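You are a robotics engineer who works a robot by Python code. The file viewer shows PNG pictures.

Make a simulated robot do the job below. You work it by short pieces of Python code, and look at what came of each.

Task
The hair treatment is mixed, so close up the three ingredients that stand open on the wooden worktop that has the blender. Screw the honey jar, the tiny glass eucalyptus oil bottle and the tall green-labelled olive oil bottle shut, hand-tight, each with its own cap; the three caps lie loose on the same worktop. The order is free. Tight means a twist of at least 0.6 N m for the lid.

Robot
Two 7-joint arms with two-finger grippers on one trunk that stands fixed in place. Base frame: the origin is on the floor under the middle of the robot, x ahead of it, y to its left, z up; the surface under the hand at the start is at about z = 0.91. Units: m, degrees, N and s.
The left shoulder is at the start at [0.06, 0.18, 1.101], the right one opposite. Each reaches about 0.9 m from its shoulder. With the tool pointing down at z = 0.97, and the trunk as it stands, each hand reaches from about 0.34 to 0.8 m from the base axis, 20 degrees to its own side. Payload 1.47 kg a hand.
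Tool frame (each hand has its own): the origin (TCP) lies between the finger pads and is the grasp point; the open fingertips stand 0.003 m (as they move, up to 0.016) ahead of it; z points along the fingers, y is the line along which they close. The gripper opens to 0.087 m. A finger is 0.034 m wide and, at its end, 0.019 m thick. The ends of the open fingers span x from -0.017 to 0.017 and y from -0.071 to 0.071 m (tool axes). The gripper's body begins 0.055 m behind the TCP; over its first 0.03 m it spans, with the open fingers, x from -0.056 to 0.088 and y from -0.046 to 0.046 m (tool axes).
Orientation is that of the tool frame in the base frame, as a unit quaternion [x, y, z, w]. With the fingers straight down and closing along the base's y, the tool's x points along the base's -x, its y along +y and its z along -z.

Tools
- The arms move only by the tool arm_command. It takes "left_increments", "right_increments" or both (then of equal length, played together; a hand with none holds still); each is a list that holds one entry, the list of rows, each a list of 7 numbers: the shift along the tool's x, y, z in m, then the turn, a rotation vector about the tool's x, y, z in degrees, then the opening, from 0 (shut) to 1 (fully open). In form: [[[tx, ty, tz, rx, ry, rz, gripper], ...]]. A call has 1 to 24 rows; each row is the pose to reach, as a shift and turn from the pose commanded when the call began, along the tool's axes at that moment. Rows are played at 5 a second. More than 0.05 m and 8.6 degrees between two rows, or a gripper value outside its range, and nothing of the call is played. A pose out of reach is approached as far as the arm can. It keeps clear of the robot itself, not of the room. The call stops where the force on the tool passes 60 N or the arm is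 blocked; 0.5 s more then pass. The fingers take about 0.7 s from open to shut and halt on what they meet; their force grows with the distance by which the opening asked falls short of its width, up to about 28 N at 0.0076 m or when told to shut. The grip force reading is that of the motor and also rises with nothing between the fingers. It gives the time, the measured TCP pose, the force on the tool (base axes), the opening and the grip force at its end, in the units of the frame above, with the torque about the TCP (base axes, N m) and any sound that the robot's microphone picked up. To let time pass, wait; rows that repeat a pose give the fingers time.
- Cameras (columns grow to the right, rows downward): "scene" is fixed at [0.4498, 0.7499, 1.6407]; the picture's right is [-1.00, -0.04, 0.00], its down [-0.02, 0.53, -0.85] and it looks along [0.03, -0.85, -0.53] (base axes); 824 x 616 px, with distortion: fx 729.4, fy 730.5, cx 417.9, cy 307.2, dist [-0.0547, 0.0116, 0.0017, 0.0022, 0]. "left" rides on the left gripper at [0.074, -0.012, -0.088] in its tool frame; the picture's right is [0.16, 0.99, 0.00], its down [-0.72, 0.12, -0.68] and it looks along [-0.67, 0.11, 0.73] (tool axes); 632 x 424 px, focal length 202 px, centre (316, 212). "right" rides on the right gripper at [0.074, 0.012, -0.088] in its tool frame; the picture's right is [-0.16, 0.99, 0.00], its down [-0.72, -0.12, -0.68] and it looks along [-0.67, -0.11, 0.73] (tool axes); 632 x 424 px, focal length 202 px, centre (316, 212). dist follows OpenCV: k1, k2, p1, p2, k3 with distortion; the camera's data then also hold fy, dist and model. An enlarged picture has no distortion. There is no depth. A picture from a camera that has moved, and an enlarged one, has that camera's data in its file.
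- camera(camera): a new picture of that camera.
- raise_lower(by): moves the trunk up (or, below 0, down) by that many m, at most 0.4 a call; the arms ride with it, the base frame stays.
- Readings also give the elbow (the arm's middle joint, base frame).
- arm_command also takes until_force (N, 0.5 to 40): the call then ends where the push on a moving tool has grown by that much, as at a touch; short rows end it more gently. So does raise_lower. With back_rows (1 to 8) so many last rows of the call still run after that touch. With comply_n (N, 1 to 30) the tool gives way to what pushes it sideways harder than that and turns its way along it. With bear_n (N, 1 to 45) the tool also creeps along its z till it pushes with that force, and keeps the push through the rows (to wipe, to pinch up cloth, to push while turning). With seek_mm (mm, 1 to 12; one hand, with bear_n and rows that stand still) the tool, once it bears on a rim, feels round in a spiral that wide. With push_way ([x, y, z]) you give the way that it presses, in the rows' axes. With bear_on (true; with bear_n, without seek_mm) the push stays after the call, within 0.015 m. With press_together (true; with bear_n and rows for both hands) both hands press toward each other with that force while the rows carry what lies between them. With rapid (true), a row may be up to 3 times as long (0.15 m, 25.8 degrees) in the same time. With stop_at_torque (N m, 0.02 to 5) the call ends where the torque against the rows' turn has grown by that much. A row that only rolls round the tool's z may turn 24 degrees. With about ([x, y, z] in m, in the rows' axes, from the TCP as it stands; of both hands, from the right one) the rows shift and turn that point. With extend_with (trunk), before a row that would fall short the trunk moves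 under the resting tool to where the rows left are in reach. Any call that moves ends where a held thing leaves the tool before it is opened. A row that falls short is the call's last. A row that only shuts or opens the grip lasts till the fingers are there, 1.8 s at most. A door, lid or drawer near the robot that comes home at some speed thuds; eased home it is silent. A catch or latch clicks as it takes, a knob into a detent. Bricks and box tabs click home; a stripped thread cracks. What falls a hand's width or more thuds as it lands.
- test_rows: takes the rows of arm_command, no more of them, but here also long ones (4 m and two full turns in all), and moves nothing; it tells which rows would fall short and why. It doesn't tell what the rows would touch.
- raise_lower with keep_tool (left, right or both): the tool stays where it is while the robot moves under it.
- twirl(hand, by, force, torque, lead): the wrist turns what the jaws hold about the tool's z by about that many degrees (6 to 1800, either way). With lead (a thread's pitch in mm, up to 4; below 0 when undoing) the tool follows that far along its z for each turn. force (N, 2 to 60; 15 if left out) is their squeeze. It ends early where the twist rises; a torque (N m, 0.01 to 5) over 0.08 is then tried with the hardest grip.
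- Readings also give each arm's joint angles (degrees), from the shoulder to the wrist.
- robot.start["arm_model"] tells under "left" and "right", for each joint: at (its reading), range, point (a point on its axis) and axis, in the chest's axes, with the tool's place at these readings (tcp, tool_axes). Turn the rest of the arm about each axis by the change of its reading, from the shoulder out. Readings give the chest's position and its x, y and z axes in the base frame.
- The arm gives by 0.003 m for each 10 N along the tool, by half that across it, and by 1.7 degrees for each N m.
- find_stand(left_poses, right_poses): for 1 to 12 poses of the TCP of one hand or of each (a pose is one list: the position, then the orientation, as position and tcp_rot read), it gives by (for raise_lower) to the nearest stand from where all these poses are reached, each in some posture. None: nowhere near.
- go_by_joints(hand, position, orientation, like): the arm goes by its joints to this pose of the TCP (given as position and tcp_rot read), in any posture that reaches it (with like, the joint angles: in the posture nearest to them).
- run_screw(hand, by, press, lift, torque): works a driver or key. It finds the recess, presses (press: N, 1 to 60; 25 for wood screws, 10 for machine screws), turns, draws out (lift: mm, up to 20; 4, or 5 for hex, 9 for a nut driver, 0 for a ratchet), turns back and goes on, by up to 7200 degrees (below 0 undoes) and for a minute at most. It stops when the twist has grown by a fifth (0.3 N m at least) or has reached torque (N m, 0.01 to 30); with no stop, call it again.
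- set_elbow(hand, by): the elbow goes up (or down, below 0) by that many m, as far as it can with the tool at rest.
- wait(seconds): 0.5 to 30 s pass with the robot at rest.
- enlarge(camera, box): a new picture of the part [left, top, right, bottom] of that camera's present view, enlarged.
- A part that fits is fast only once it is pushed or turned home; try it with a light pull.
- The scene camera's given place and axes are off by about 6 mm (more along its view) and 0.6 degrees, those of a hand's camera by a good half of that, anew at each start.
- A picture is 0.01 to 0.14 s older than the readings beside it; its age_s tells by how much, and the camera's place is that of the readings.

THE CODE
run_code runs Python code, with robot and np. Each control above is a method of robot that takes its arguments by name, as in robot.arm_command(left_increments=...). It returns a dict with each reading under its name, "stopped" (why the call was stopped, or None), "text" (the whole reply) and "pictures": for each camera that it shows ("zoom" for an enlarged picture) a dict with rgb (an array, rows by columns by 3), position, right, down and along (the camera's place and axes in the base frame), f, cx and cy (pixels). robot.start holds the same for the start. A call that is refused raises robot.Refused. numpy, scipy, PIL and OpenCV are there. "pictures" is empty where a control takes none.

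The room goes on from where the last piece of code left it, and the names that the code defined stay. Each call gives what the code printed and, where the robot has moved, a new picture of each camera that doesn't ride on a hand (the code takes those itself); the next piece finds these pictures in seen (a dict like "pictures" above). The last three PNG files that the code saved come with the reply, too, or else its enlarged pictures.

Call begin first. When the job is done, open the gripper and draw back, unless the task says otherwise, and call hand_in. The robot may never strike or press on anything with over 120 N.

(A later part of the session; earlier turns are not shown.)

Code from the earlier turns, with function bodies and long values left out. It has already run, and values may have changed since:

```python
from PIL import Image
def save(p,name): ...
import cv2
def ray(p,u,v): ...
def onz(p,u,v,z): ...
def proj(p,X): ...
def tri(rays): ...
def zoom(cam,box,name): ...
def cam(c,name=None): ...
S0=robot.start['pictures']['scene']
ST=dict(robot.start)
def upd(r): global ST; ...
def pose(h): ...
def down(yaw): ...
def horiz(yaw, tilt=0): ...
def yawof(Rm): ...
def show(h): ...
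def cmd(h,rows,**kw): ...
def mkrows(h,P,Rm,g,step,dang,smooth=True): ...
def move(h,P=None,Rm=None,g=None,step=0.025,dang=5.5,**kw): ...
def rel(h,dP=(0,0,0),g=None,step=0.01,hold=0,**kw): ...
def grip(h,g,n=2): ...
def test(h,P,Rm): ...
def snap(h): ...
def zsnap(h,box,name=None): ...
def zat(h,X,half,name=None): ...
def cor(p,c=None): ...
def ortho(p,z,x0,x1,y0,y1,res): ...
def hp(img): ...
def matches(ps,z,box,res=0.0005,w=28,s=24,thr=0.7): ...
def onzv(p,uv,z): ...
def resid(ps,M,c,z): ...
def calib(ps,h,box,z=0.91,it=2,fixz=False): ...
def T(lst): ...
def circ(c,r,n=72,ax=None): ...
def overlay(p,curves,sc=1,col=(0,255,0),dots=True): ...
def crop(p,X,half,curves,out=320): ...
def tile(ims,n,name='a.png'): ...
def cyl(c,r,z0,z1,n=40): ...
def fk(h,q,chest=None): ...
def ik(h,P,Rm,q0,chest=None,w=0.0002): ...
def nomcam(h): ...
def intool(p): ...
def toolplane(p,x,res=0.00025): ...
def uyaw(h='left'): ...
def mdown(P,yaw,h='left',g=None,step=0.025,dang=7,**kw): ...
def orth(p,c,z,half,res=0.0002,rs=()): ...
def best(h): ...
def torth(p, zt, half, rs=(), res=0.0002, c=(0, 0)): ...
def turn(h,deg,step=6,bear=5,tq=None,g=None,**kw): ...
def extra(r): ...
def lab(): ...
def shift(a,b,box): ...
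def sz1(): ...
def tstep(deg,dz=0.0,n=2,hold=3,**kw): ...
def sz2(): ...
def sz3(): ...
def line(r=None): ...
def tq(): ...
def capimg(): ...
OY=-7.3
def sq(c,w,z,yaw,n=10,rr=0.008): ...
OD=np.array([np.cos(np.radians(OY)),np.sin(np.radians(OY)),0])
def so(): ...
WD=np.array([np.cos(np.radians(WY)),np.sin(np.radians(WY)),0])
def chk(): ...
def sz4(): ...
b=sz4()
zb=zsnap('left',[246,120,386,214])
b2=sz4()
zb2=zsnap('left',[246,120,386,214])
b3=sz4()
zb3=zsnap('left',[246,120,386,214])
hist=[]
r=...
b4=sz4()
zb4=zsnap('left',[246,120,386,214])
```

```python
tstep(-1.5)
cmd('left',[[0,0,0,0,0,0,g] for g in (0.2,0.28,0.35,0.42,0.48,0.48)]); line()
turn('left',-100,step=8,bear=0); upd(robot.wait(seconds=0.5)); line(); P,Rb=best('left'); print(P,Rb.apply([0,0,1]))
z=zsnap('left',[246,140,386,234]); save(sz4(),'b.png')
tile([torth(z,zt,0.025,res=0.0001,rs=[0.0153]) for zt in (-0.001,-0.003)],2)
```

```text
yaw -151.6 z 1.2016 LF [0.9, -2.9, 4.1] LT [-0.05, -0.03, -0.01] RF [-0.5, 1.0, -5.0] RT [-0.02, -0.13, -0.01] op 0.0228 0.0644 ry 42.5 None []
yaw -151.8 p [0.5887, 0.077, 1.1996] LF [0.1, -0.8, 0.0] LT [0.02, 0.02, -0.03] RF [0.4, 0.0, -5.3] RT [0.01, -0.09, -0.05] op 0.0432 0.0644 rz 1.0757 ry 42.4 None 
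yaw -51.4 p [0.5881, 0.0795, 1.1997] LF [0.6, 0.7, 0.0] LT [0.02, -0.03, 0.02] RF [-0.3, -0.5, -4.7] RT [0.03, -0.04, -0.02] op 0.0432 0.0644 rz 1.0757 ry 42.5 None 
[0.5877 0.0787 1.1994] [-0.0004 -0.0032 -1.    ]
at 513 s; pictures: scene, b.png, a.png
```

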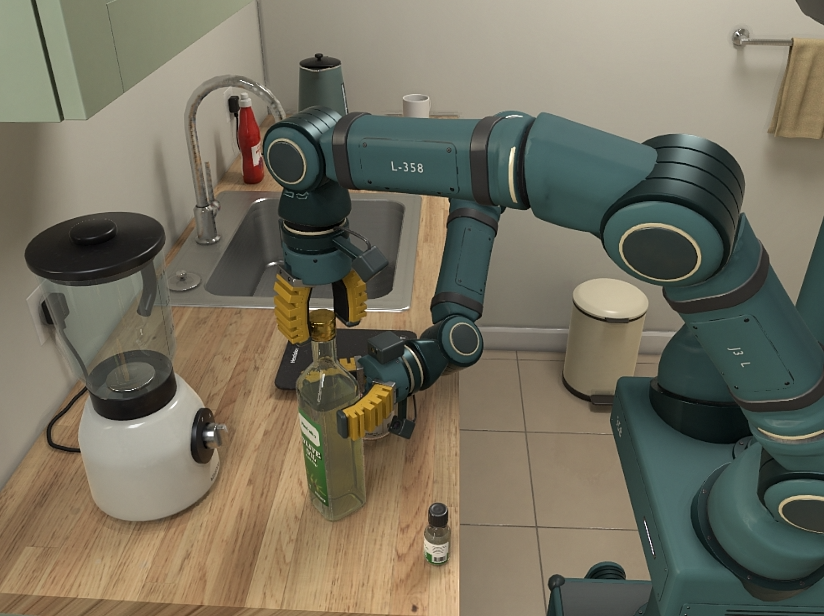

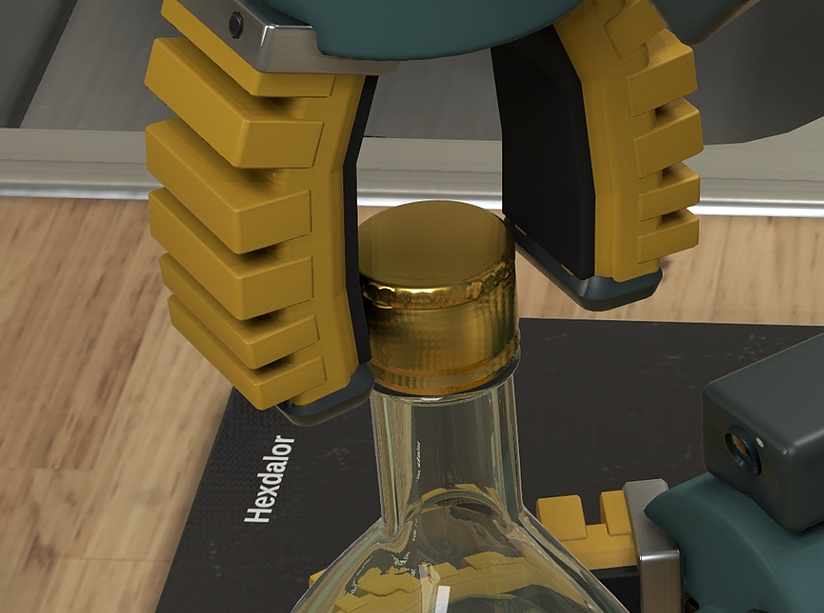

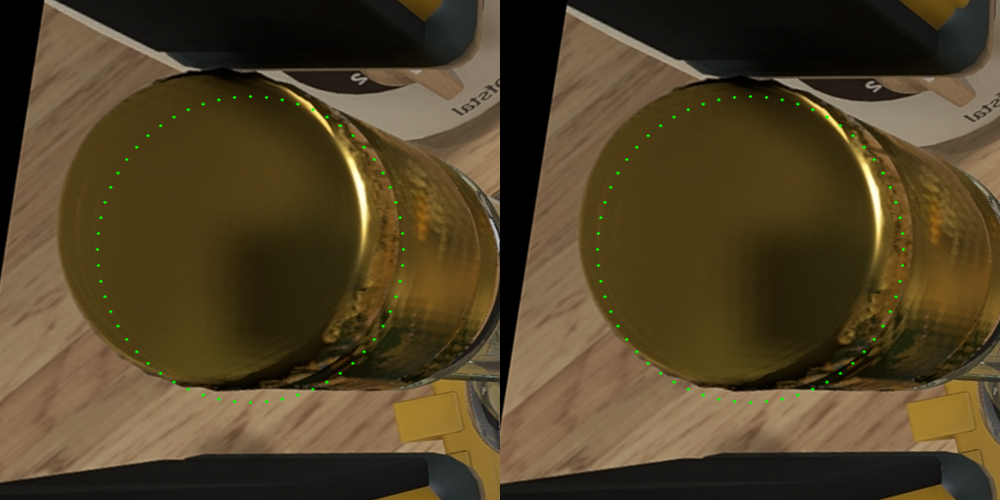

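```python
cmd('left',[[-0.0012,0.0015,-0.003,0,0,0,0.48]]*3)
cmd('left',[[0,0,0,0,0,0,g] for g in (0.42,0.37,0.33,0.29,0.25,0.18,0.08,0,0,0)]); line()
hist=[]
for i in range(10):
    r=tstep(2,n=1,hold=4); hist.append(tq())
    if tq()>0.66 or r['stopped'] or extra(r) or np.linalg.norm(ST['left_wrist_force'][:2])>8: break
    if len(hist)>4 and max(hist[-3:])<max(hist[:-3])+0.015: break
print(hist)
b5=sz4(); zb5=zsnap('left',[246,120,386,214],'b.png'); save(b5,'a.png')
```

```text
yaw -51.3 p [0.5895, 0.0782, 1.2049] LF [-1.3, -0.2, 3.5] LT [0.0, 0.02, 0.01] RF [1.7, 0.4, -5.5] RT [0.06, -0.02, 0.02] op 0.0238 0.0644 rz 1.0758 ry 42.4 None 
yaw -52.6 z 1.205 LF [-1.4, -0.3, 2.5] LT [0.04, 0.04, 0.48] RF [0.8, 1.2, -5.7] RT [0.06, 0.01, -0.45] op 0.0231 0.0644 ry 41.6 None []
yaw -54.5 z 1.2049 LF [-1.2, -1.4, 5.3] LT [0.03, 0.02, 0.51] RF [1.3, 2.0, -5.3] RT [0.07, -0.05, -0.5] op 0.0231 0.0644 ry 41.7 None []
yaw -56.6 z 1.205 LF [-1.0, -1.9, 3.2] LT [-0.03, 0.01, 0.51] RF [0.4, 1.8, -5.3] RT [0.03, -0.06, -0.5] op 0.0231 0.0644 ry 41.3 None []
yaw -58.4 z 1.205 LF [-1.2, -1.2, 3.1] LT [-0.03, 0.04, 0.5] RF [0.4, 2.5, -5.1] RT [-0.02, -0.02, -0.53] op 0.0231 0.0644 ry 41.6 None []
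yaw -60.3 z 1.205 LF [-0.4, -0.8, 2.8] LT [0.0, 0.0, 0.65] RF [0.1, 2.3, -3.6] RT [0.05, 0.02, -0.63] op 0.0231 0.0644 ry 41.3 None []
yaw -62.0 z 1.205 LF [0.5, -0.4, 2.9] LT [0.04, 0.06, 0.71] RF [-0.7, 0.8, -3.9] RT [0.14, 0.05, -0.65] op 0.0231 0.0633 ry 41.2 None []
[0.46499999999999997, 0.505, 0.505, 0.515, 0.64, 0.6799999999999999]
at 524 s; pictures: scene, b.png, a.png
```

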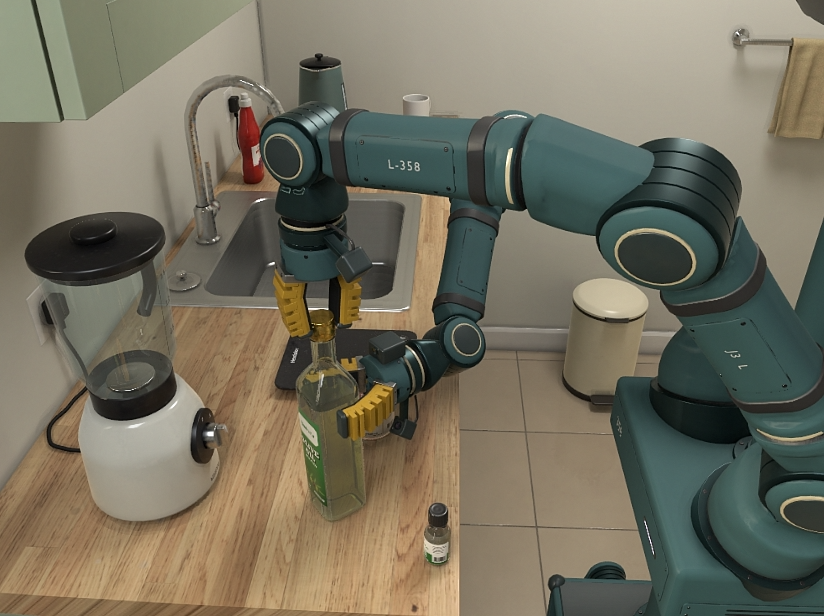

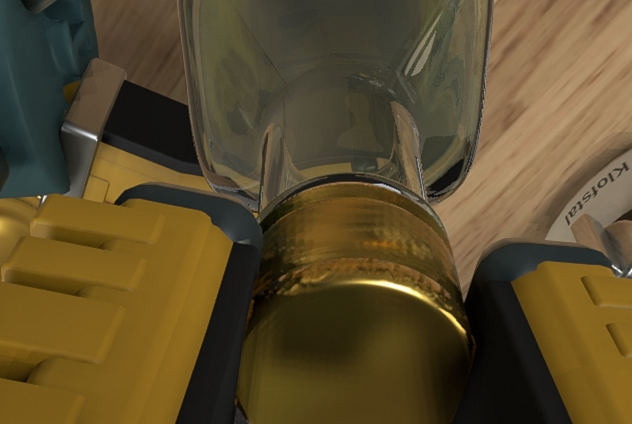

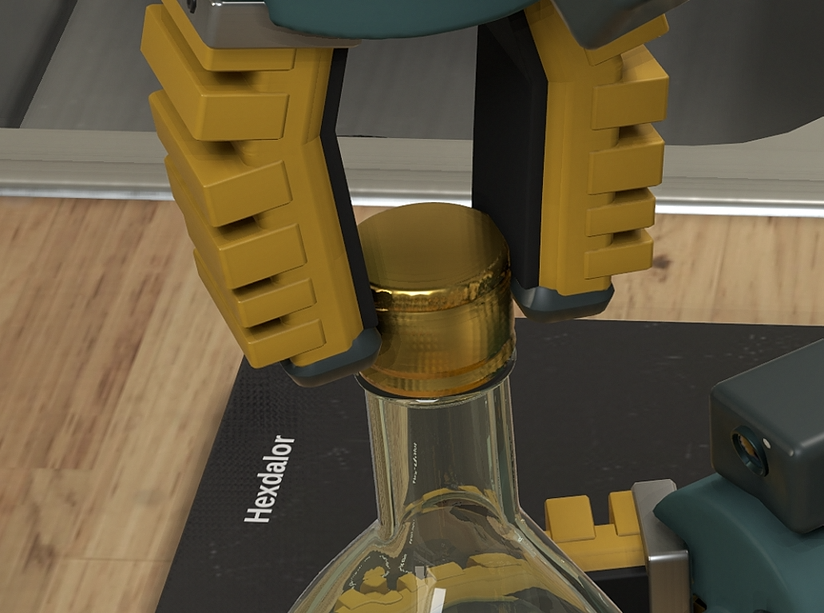

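```python
tstep(-2)
cmd('left',[[0,0,0,0,0,0,g] for g in (0.2,0.28,0.35,0.42,0.5,0.55,0.55)]); line()
rel('left',[0,0,0.05],step=0.01)
save(sz4(),'a.png')
mdown([0.48,0.30,1.28],0,g=1.0); show('left'); show('right'); print(chk())
save(robot.enlarge(camera='scene',box=[180,300,480,525])['pictures']['zoom'],'b.png')
```

```text
yaw -60.9 z 1.2046 LF [0.6, 1.1, 3.1] LT [-0.03, 0.06, 0.24] RF [-0.4, -0.4, -5.2] RT [0.04, 0.05, -0.23] op 0.0231 0.0633 ry 42.1 None []
yaw -61.5 p [0.5905, 0.0776, 1.2022] LF [0.4, -0.2, -0.2] LT [0.03, -0.01, -0.01] RF [0.5, 0.2, -3.6] RT [0.02, -0.05, 0.01] op 0.0497 0.0633 rz 1.076 ry 42.4 None 
left t 531.3 p [0.4783 0.2993 1.2796] z [ 0.004 -0.004 -1.   ] yaw -0.1 F [-0.6, -0.3, 0.4] T [0.0, -0.03, 0.02] open 0.0873 gf 0.1 q [-9.7, 7.1, -8.7, 83.4, -18.8, 89.7, 0.9] stop None
right t 531.3 p [0.5876 0.0761 1.076 ] z [0.7368 0.676  0.0121] yaw 42.5 F [0.2, -0.3, -3.7] T [0.0, -0.02, 0.01] open 0.0633 gf 22.5 q [22.3, 54.8, 46.3, 121.9, -22.7, -48.3, -43.9] stop None
(4, -5, 0.77)
at 531 s; pictures: scene, a.png, b.png
```

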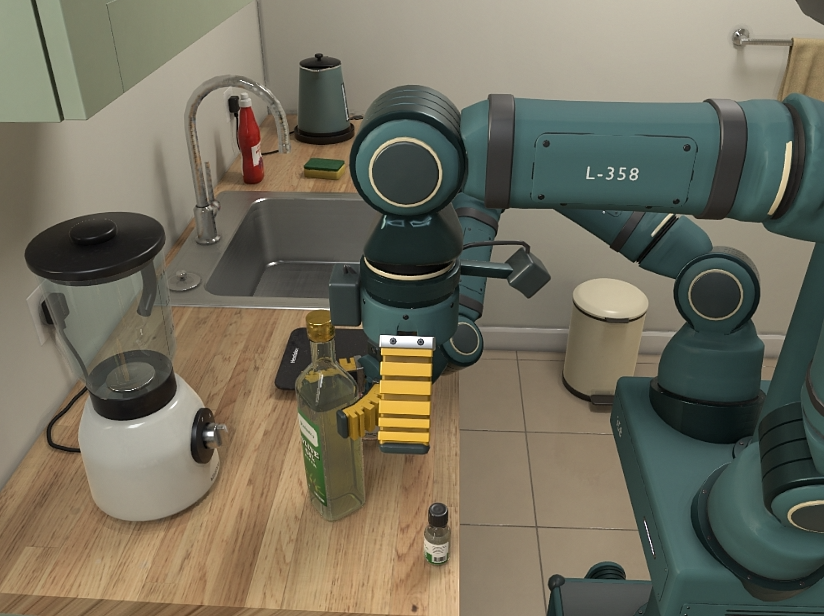

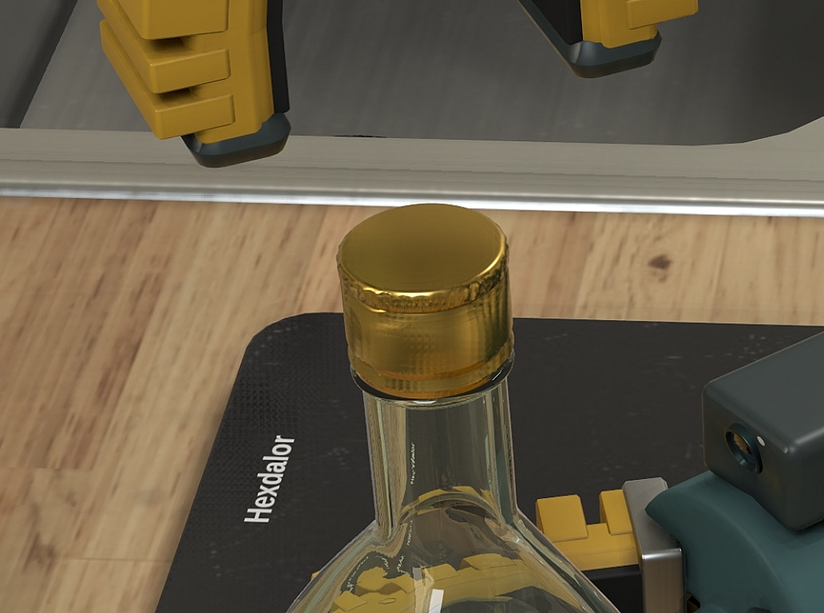

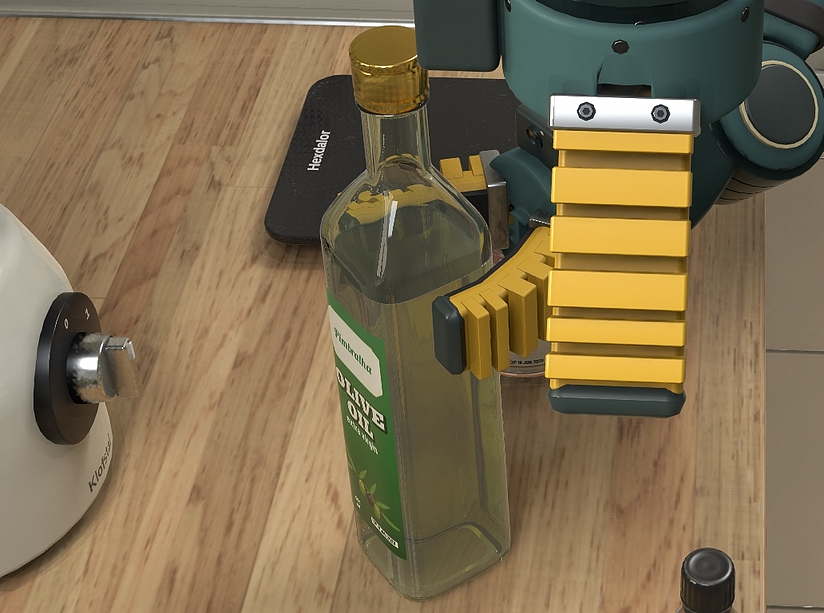

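```python
rel('right',[0,0,-0.0006],step=0.001,hold=2)
cmd('right',[[0,0,0,0,0,0,g] for g in (0.55,0.66,0.72,0.77,0.82,0.88,0.95,1,1)]); show('right')
Pr,Rr=best('right'); print(Pr,Rr.inv().apply(np.r_[0.5905,0.0778,1.076]-Pr))
tgt=np.r_[0.5905,0.0778,1.076]+0.005*WD
r=move('right',tgt,horiz(41),step=0.002,until_force=2.5); show('right')
ra=zsnap('right',[140,60,500,302])
cmd('right',[[0,0,0,0,0,0,g] for g in (0.94,0.88,0.83,0.79,0.75,0.71,0.67,0.63,0.59,0.55,0.45,0.3,0,0,0)]); show('right')
rb=zsnap('right',[140,60,500,302])
rel('right',[0,0,0.012],step=0.002,hold=3); show('right')
rd=zsnap('right',[140,60,500,302]); print(shift(rb['rgb'],rd['rgb'],(200,120,380,260)))
tile([ra['rgb'],rd['rgb']],2); save(robot.enlarge(camera='scene',box=[180,300,480,525])['pictures']['zoom'],'b.png')
```

```text
right t 535.4 p [0.5877 0.0761 1.0759] z [0.7389 0.6737 0.0134] yaw 42.4 F [-1.3, -0.2, 0.1] T [0.01, -0.02, 0.0] open 0.087 gf 0.1 q [22.4, 54.9, 46.3, 121.8, -22.9, -48.4, -43.9] stop None
[0.5877 0.0763 1.0759] [-0.     -0.0008  0.0031]
right t 536.7 p [0.5956 0.0819 1.0755] z [ 0.7542  0.6567 -0.003 ] yaw 41.0 F [-0.6, 0.1, -0.6] T [-0.01, -0.01, 0.01] open 0.087 gf 0.0 q [20.3, 55.0, 45.4, 120.5, -19.6, -48.8, -44.9] stop None
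right t 540.8 p [0.5961 0.0819 1.0755] z [ 0.755   0.6557 -0.0025] yaw 41.0 F [0.4, 2.7, 0.7] T [0.09, -0.01, -0.01] open 0.0697 gf 18.8 q [20.3, 55.1, 45.4, 120.4, -19.8, -48.9, -44.8] stop None
right t 542.8 p [0.5943 0.0813 1.0863] z [ 0.7571  0.6533 -0.0068] yaw 40.8 F [0.0, -0.2, -7.4] T [0.08, -0.08, 0.01] open 0.0697 gf 18.3 q [19.8, 53.2, 45.8, 120.6, -18.2, -47.9, -44.7] stop None
(0, 0, 1.0)
at 543 s; pictures: scene, a.png, b.png
```

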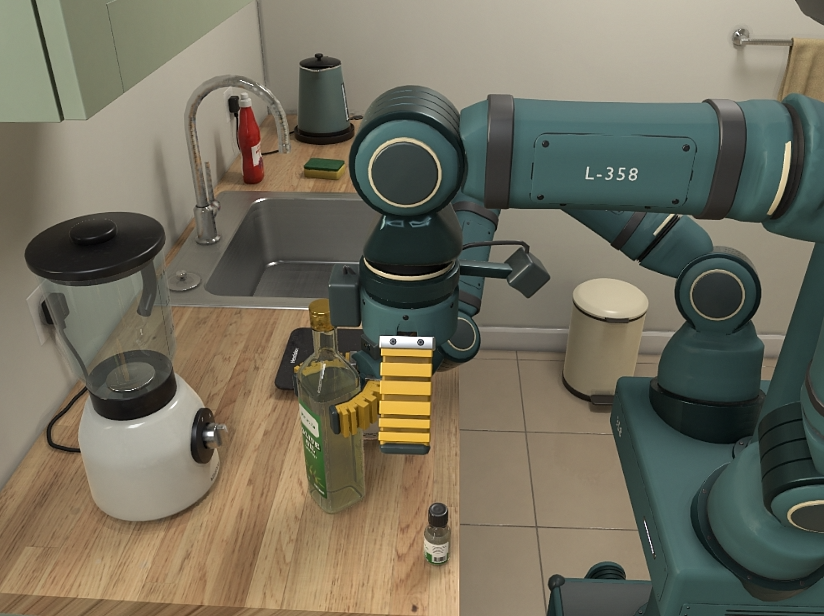

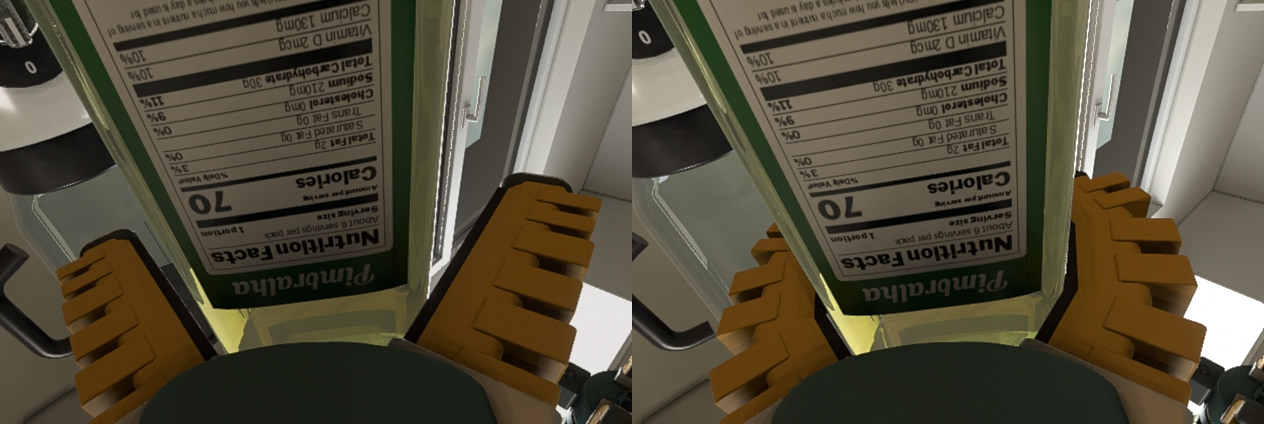

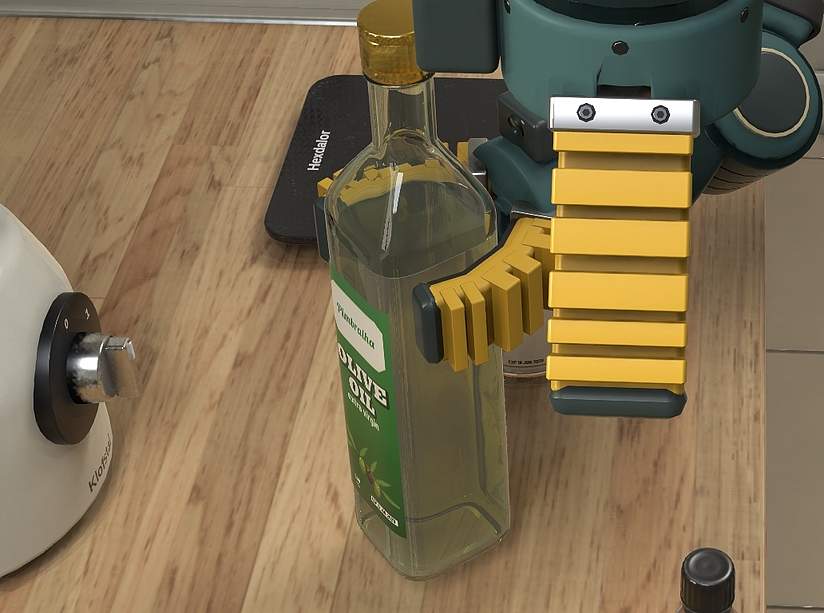

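```python
rel('right',[0,0,0.124],step=0.01); show('right')
move('right',[0.66,-0.145,1.21],horiz(10),step=0.011,dang=2.5); show('right'); print(chk())
move('right',[0.77,-0.16,1.125],horiz(OY),step=0.01,dang=2.5); show('right')
FT=np.r_[0.862,-0.167,1.09]+0.008*OD
move('right',FT,horiz(OY),step=0.008); upd(robot.wait(seconds=0.5)); show('right'); print(chk())
save(so(),'a.png')
```

```text
right t 545.8 p [0.5953 0.0823 1.2099] z [ 0.7571  0.6533 -0.0068] yaw 40.8 F [-0.1, 0.6, -7.5] T [0.08, -0.1, -0.02] open 0.0697 gf 18.4 q [18.1, 37.7, 52.1, 117.6, -6.0, -35.9, -41.5] stop None
right t 550.7 p [ 0.659  -0.1461  1.2095] z [0.9841 0.1774 0.0017] yaw 10.2 F [0.1, -0.3, -7.1] T [-0.01, -0.06, 0.04] open 0.0697 gf 18.6 q [32.2, 26.4, 45.5, 118.3, 2.3, -44.5, -39.7] stop None
(0, 0, 0.99)
right t 554.8 p [ 0.7708 -0.16    1.1255] z [ 0.9917 -0.1285 -0.0041] yaw -7.4 F [-0.8, -0.4, -7.5] T [0.01, -0.06, 0.0] open 0.0697 gf 18.2 q [18.8, 48.7, 35.1, 96.4, 12.7, -57.8, -53.5] stop None
right t 558.6 p [ 0.8693 -0.1689  1.0902] z [ 0.9915 -0.1298  0.0002] yaw -7.5 F [-0.2, 0.4, -8.9] T [-0.02, -0.05, 0.02] open 0.0697 gf 18.6 q [14.2, 63.2, 32.7, 68.9, 9.3, -44.9, -56.0] stop None
(0, 0, 0.98)
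at 559 s; pictures: scene, a.png
```

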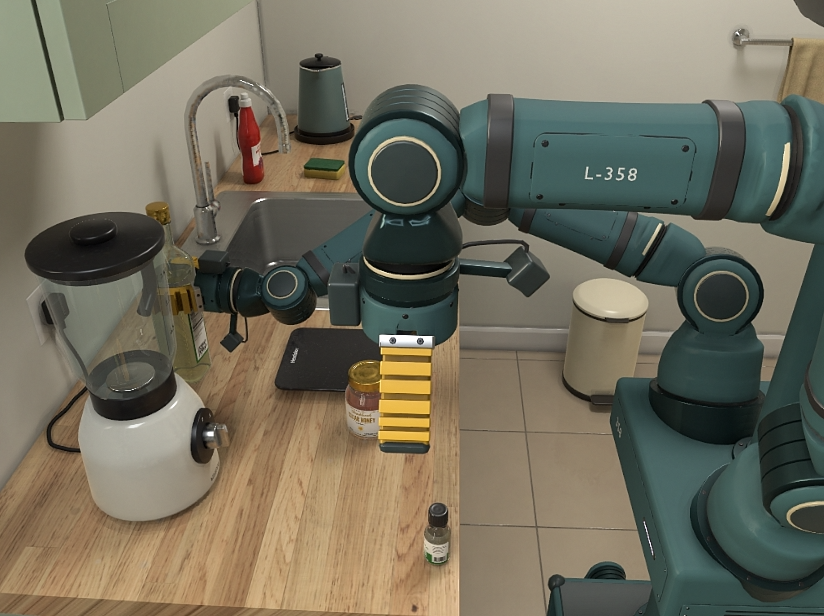

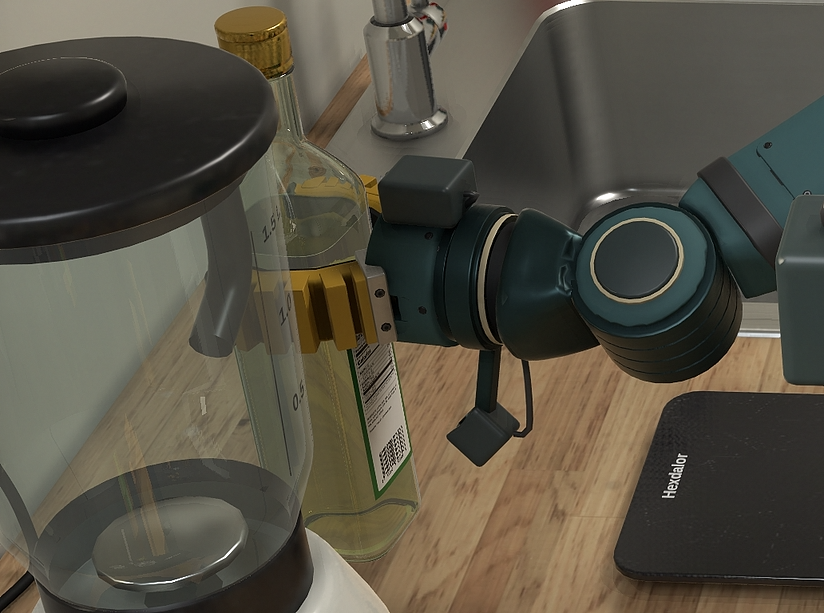

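```python
r=rel('right',[0,0,-0.02],step=0.001,until_force=6); show('right')
for i in range(4):
    upd(robot.wait(seconds=0.5)); show('right')
    if ST['right_wrist_force'][2]>-2.0: break
    rel('right',[0,0,-0.0008],step=0.001,hold=2)
if ST['right_wrist_force'][2]>-2.5:
    cmd('right',[[0,0,0,0,0,0,g] for g in (0.55,0.68,0.74,0.78,0.82,0.86,0.9,0.95,1,1)]); show('right')
save(so(),'a.png'); zsnap('right',[140,60,500,302],'b.png');
```

```text
right t 563.3 p [ 0.8693 -0.1682  1.0738] z [ 0.9915 -0.1298  0.    ] yaw -7.5 F [-0.1, -0.7, -4.0] T [-0.08, 0.01, 0.01] open 0.0697 gf 18.3 q [14.4, 64.7, 32.1, 68.6, 7.6, -45.5, -54.5] stop stopped in row 20 (right hand): the force on the tool changed by as much as was asked; the commanded pose now lies on the row's line, as far along as the tool got
right t 563.8 p [ 0.8694 -0.168   1.0738] z [ 0.9922 -0.1243 -0.0011] yaw -7.1 F [1.0, -1.6, -6.1] T [-0.07, -0.07, -0.02] open 0.0697 gf 18.8 q [14.3, 64.6, 32.1, 68.6, 7.7, -45.5, -54.6] stop None
right t 564.9 p [ 0.869  -0.1683  1.0738] z [ 0.9913 -0.1313  0.0015] yaw -7.5 F [0.1, -0.7, -4.9] T [0.0, -0.12, 0.0] open 0.0697 gf 18.3 q [14.4, 64.6, 32.1, 68.7, 7.5, -45.7, -54.4] stop None
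right t 566.1 p [ 0.8694 -0.1685  1.0738] z [ 0.9919 -0.1271 -0.0014] yaw -7.3 F [1.4, -1.2, -1.0] T [0.02, -0.04, 0.02] open 0.0697 gf 18.4 q [14.4, 64.7, 32.1, 68.5, 7.7, -45.4, -54.5] stop None
right t 569.9 p [ 0.8693 -0.1686  1.0739] z [ 0.9919 -0.1271  0.0012] yaw -7.3 F [-0.7, -0.1, 0.6] T [-0.02, 0.03, 0.01] open 0.0873 gf 0.0 q [14.4, 64.7, 32.1, 68.5, 7.5, -45.5, -54.2] stop None
at 570 s; pictures: scene, a.png, b.png
```

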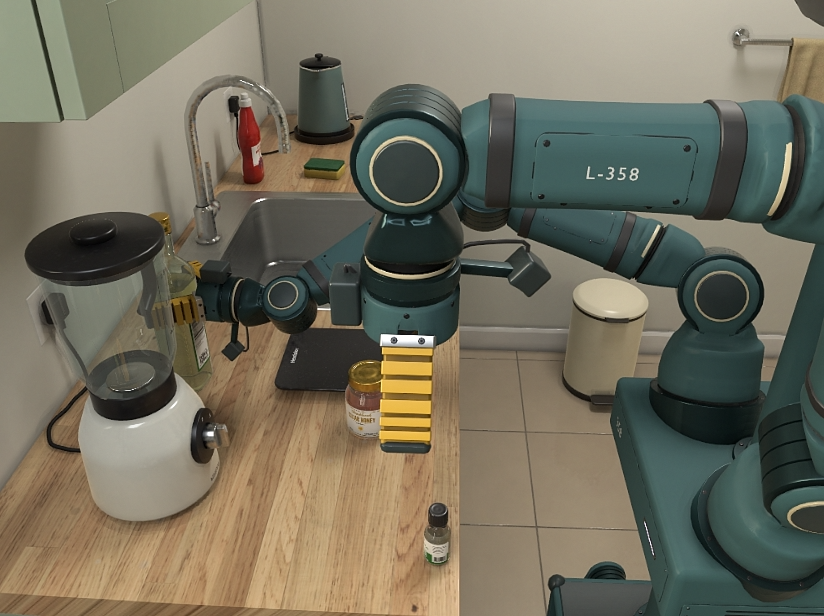

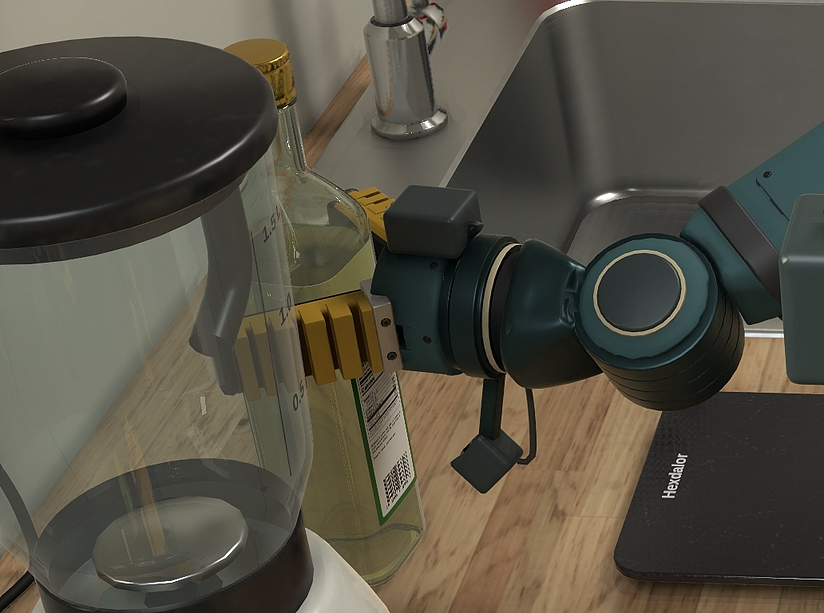

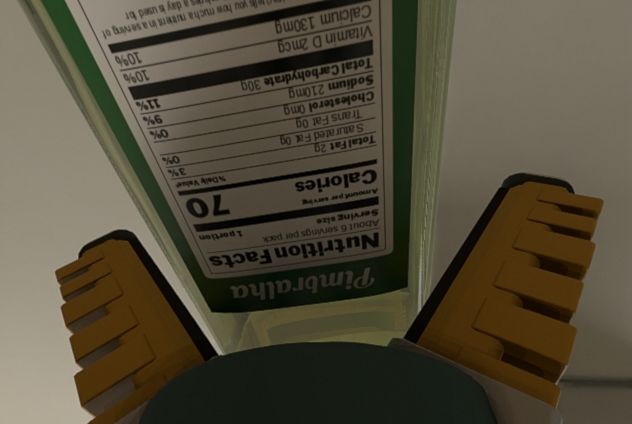

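```python
rel('right',-0.09*OD+[0,0,0.012],step=0.01)
move('right',[0.68,-0.19,1.18],horiz(OY),step=0.02)
move('right',[0.58,-0.30,1.24],horiz(0)); show('right')
mdown([0.43,0.20,1.37],0); show('left')
S1=cam('scene')
d=np.abs(cv2.GaussianBlur(S1['rgb'],(0,0),1).astype(int)-cv2.GaussianBlur(S0['rgb'],(0,0),1).astype(int)).max(2)
Image.fromarray(np.clip(d*4,0,255).astype(np.uint8)).save('b.png')
zoom('scene',[260,340,500,616],'a.png'); zoom('scene',[20,190,260,420],'c.png');
```

```text
right t 576.2 p [ 0.581  -0.2981  1.2394] z [ 1.      0.0028 -0.    ] yaw 0.2 F [0.0, 0.8, -0.7] T [0.03, -0.02, 0.02] open 0.0873 gf 0.1 q [50.8, 3.2, 40.9, 127.7, -15.5, -40.8, -10.6] stop None
left t 577.9 p [0.4305 0.1992 1.3704] z [ 0.004 -0.002 -1.   ] yaw 0.2 F [-0.7, -0.4, -0.5] T [0.01, 0.03, -0.01] open 0.0873 gf 0.0 q [-20.9, 4.6, -0.1, 77.6, -19.3, 104.2, 17.3] stop None
at 578 s; pictures: scene, b.png, a.png, c.png
```

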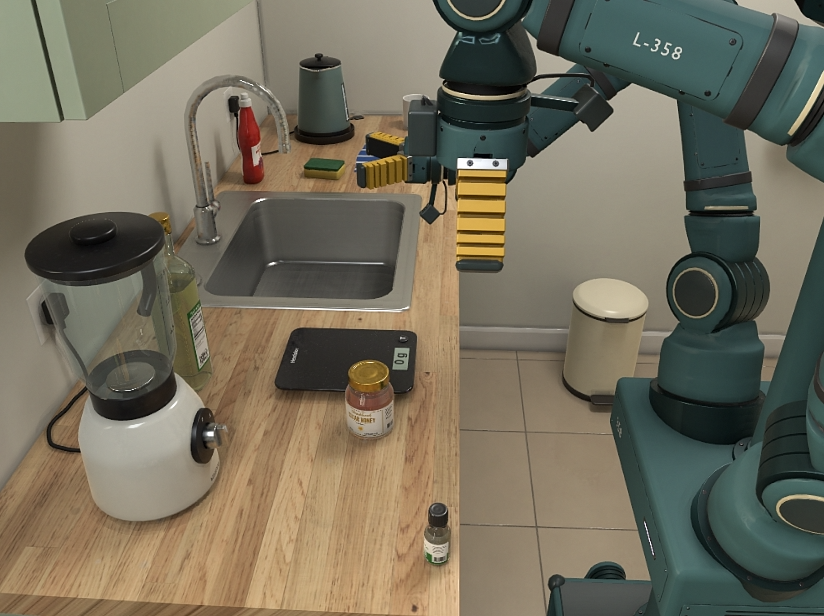

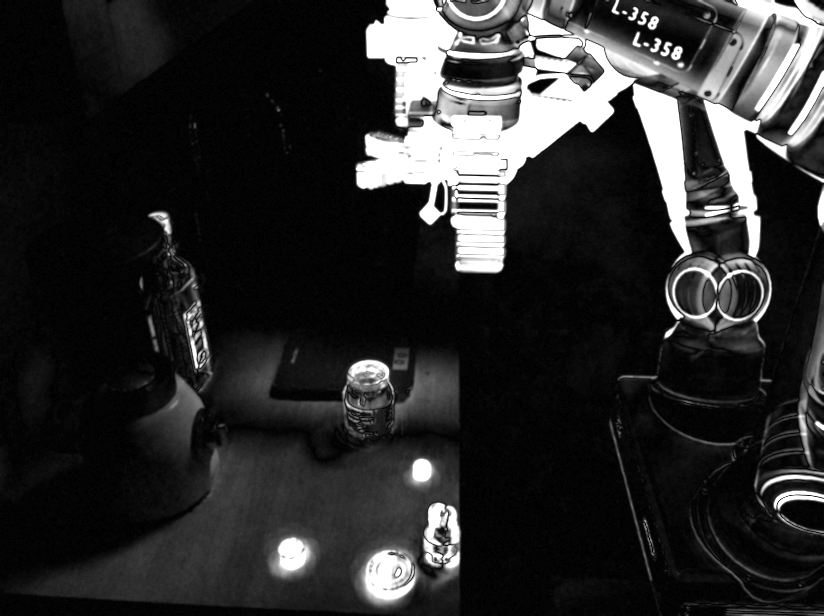

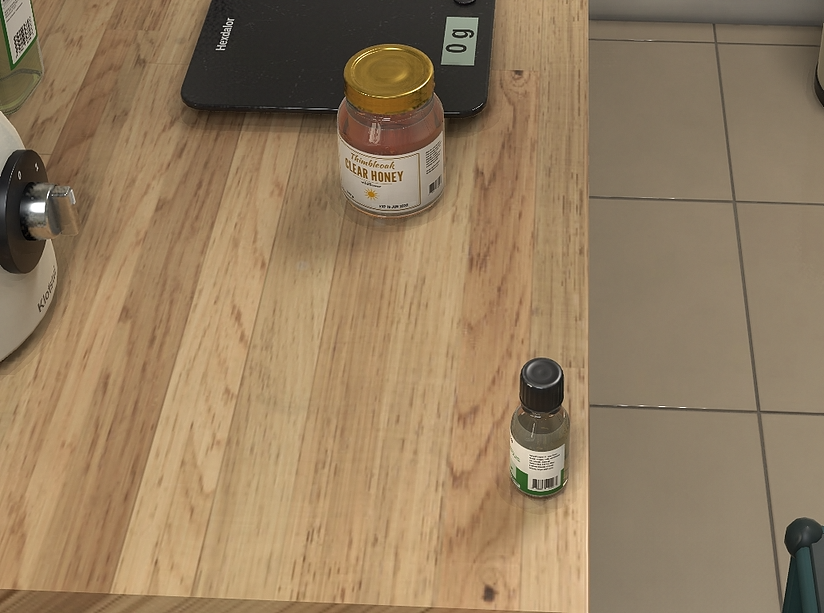

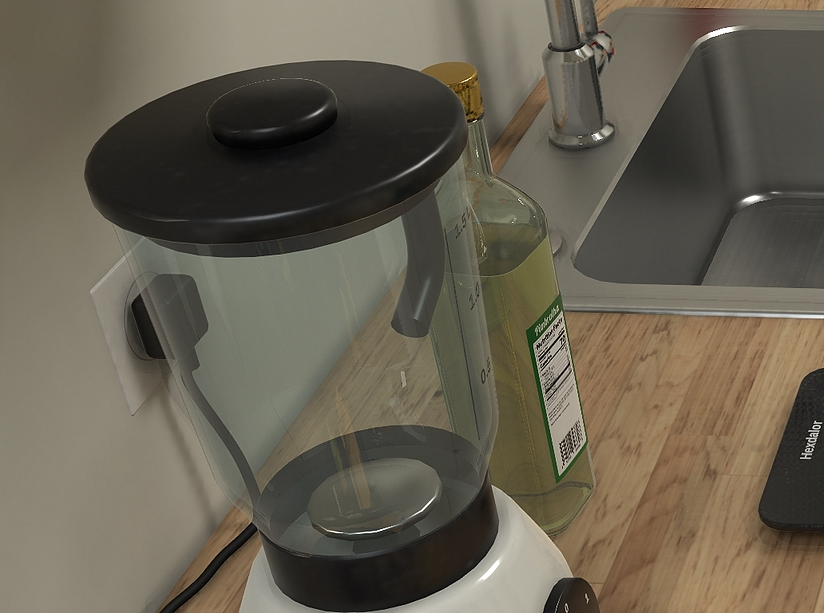

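Request:
hand_in()

```text
Handed in.
```

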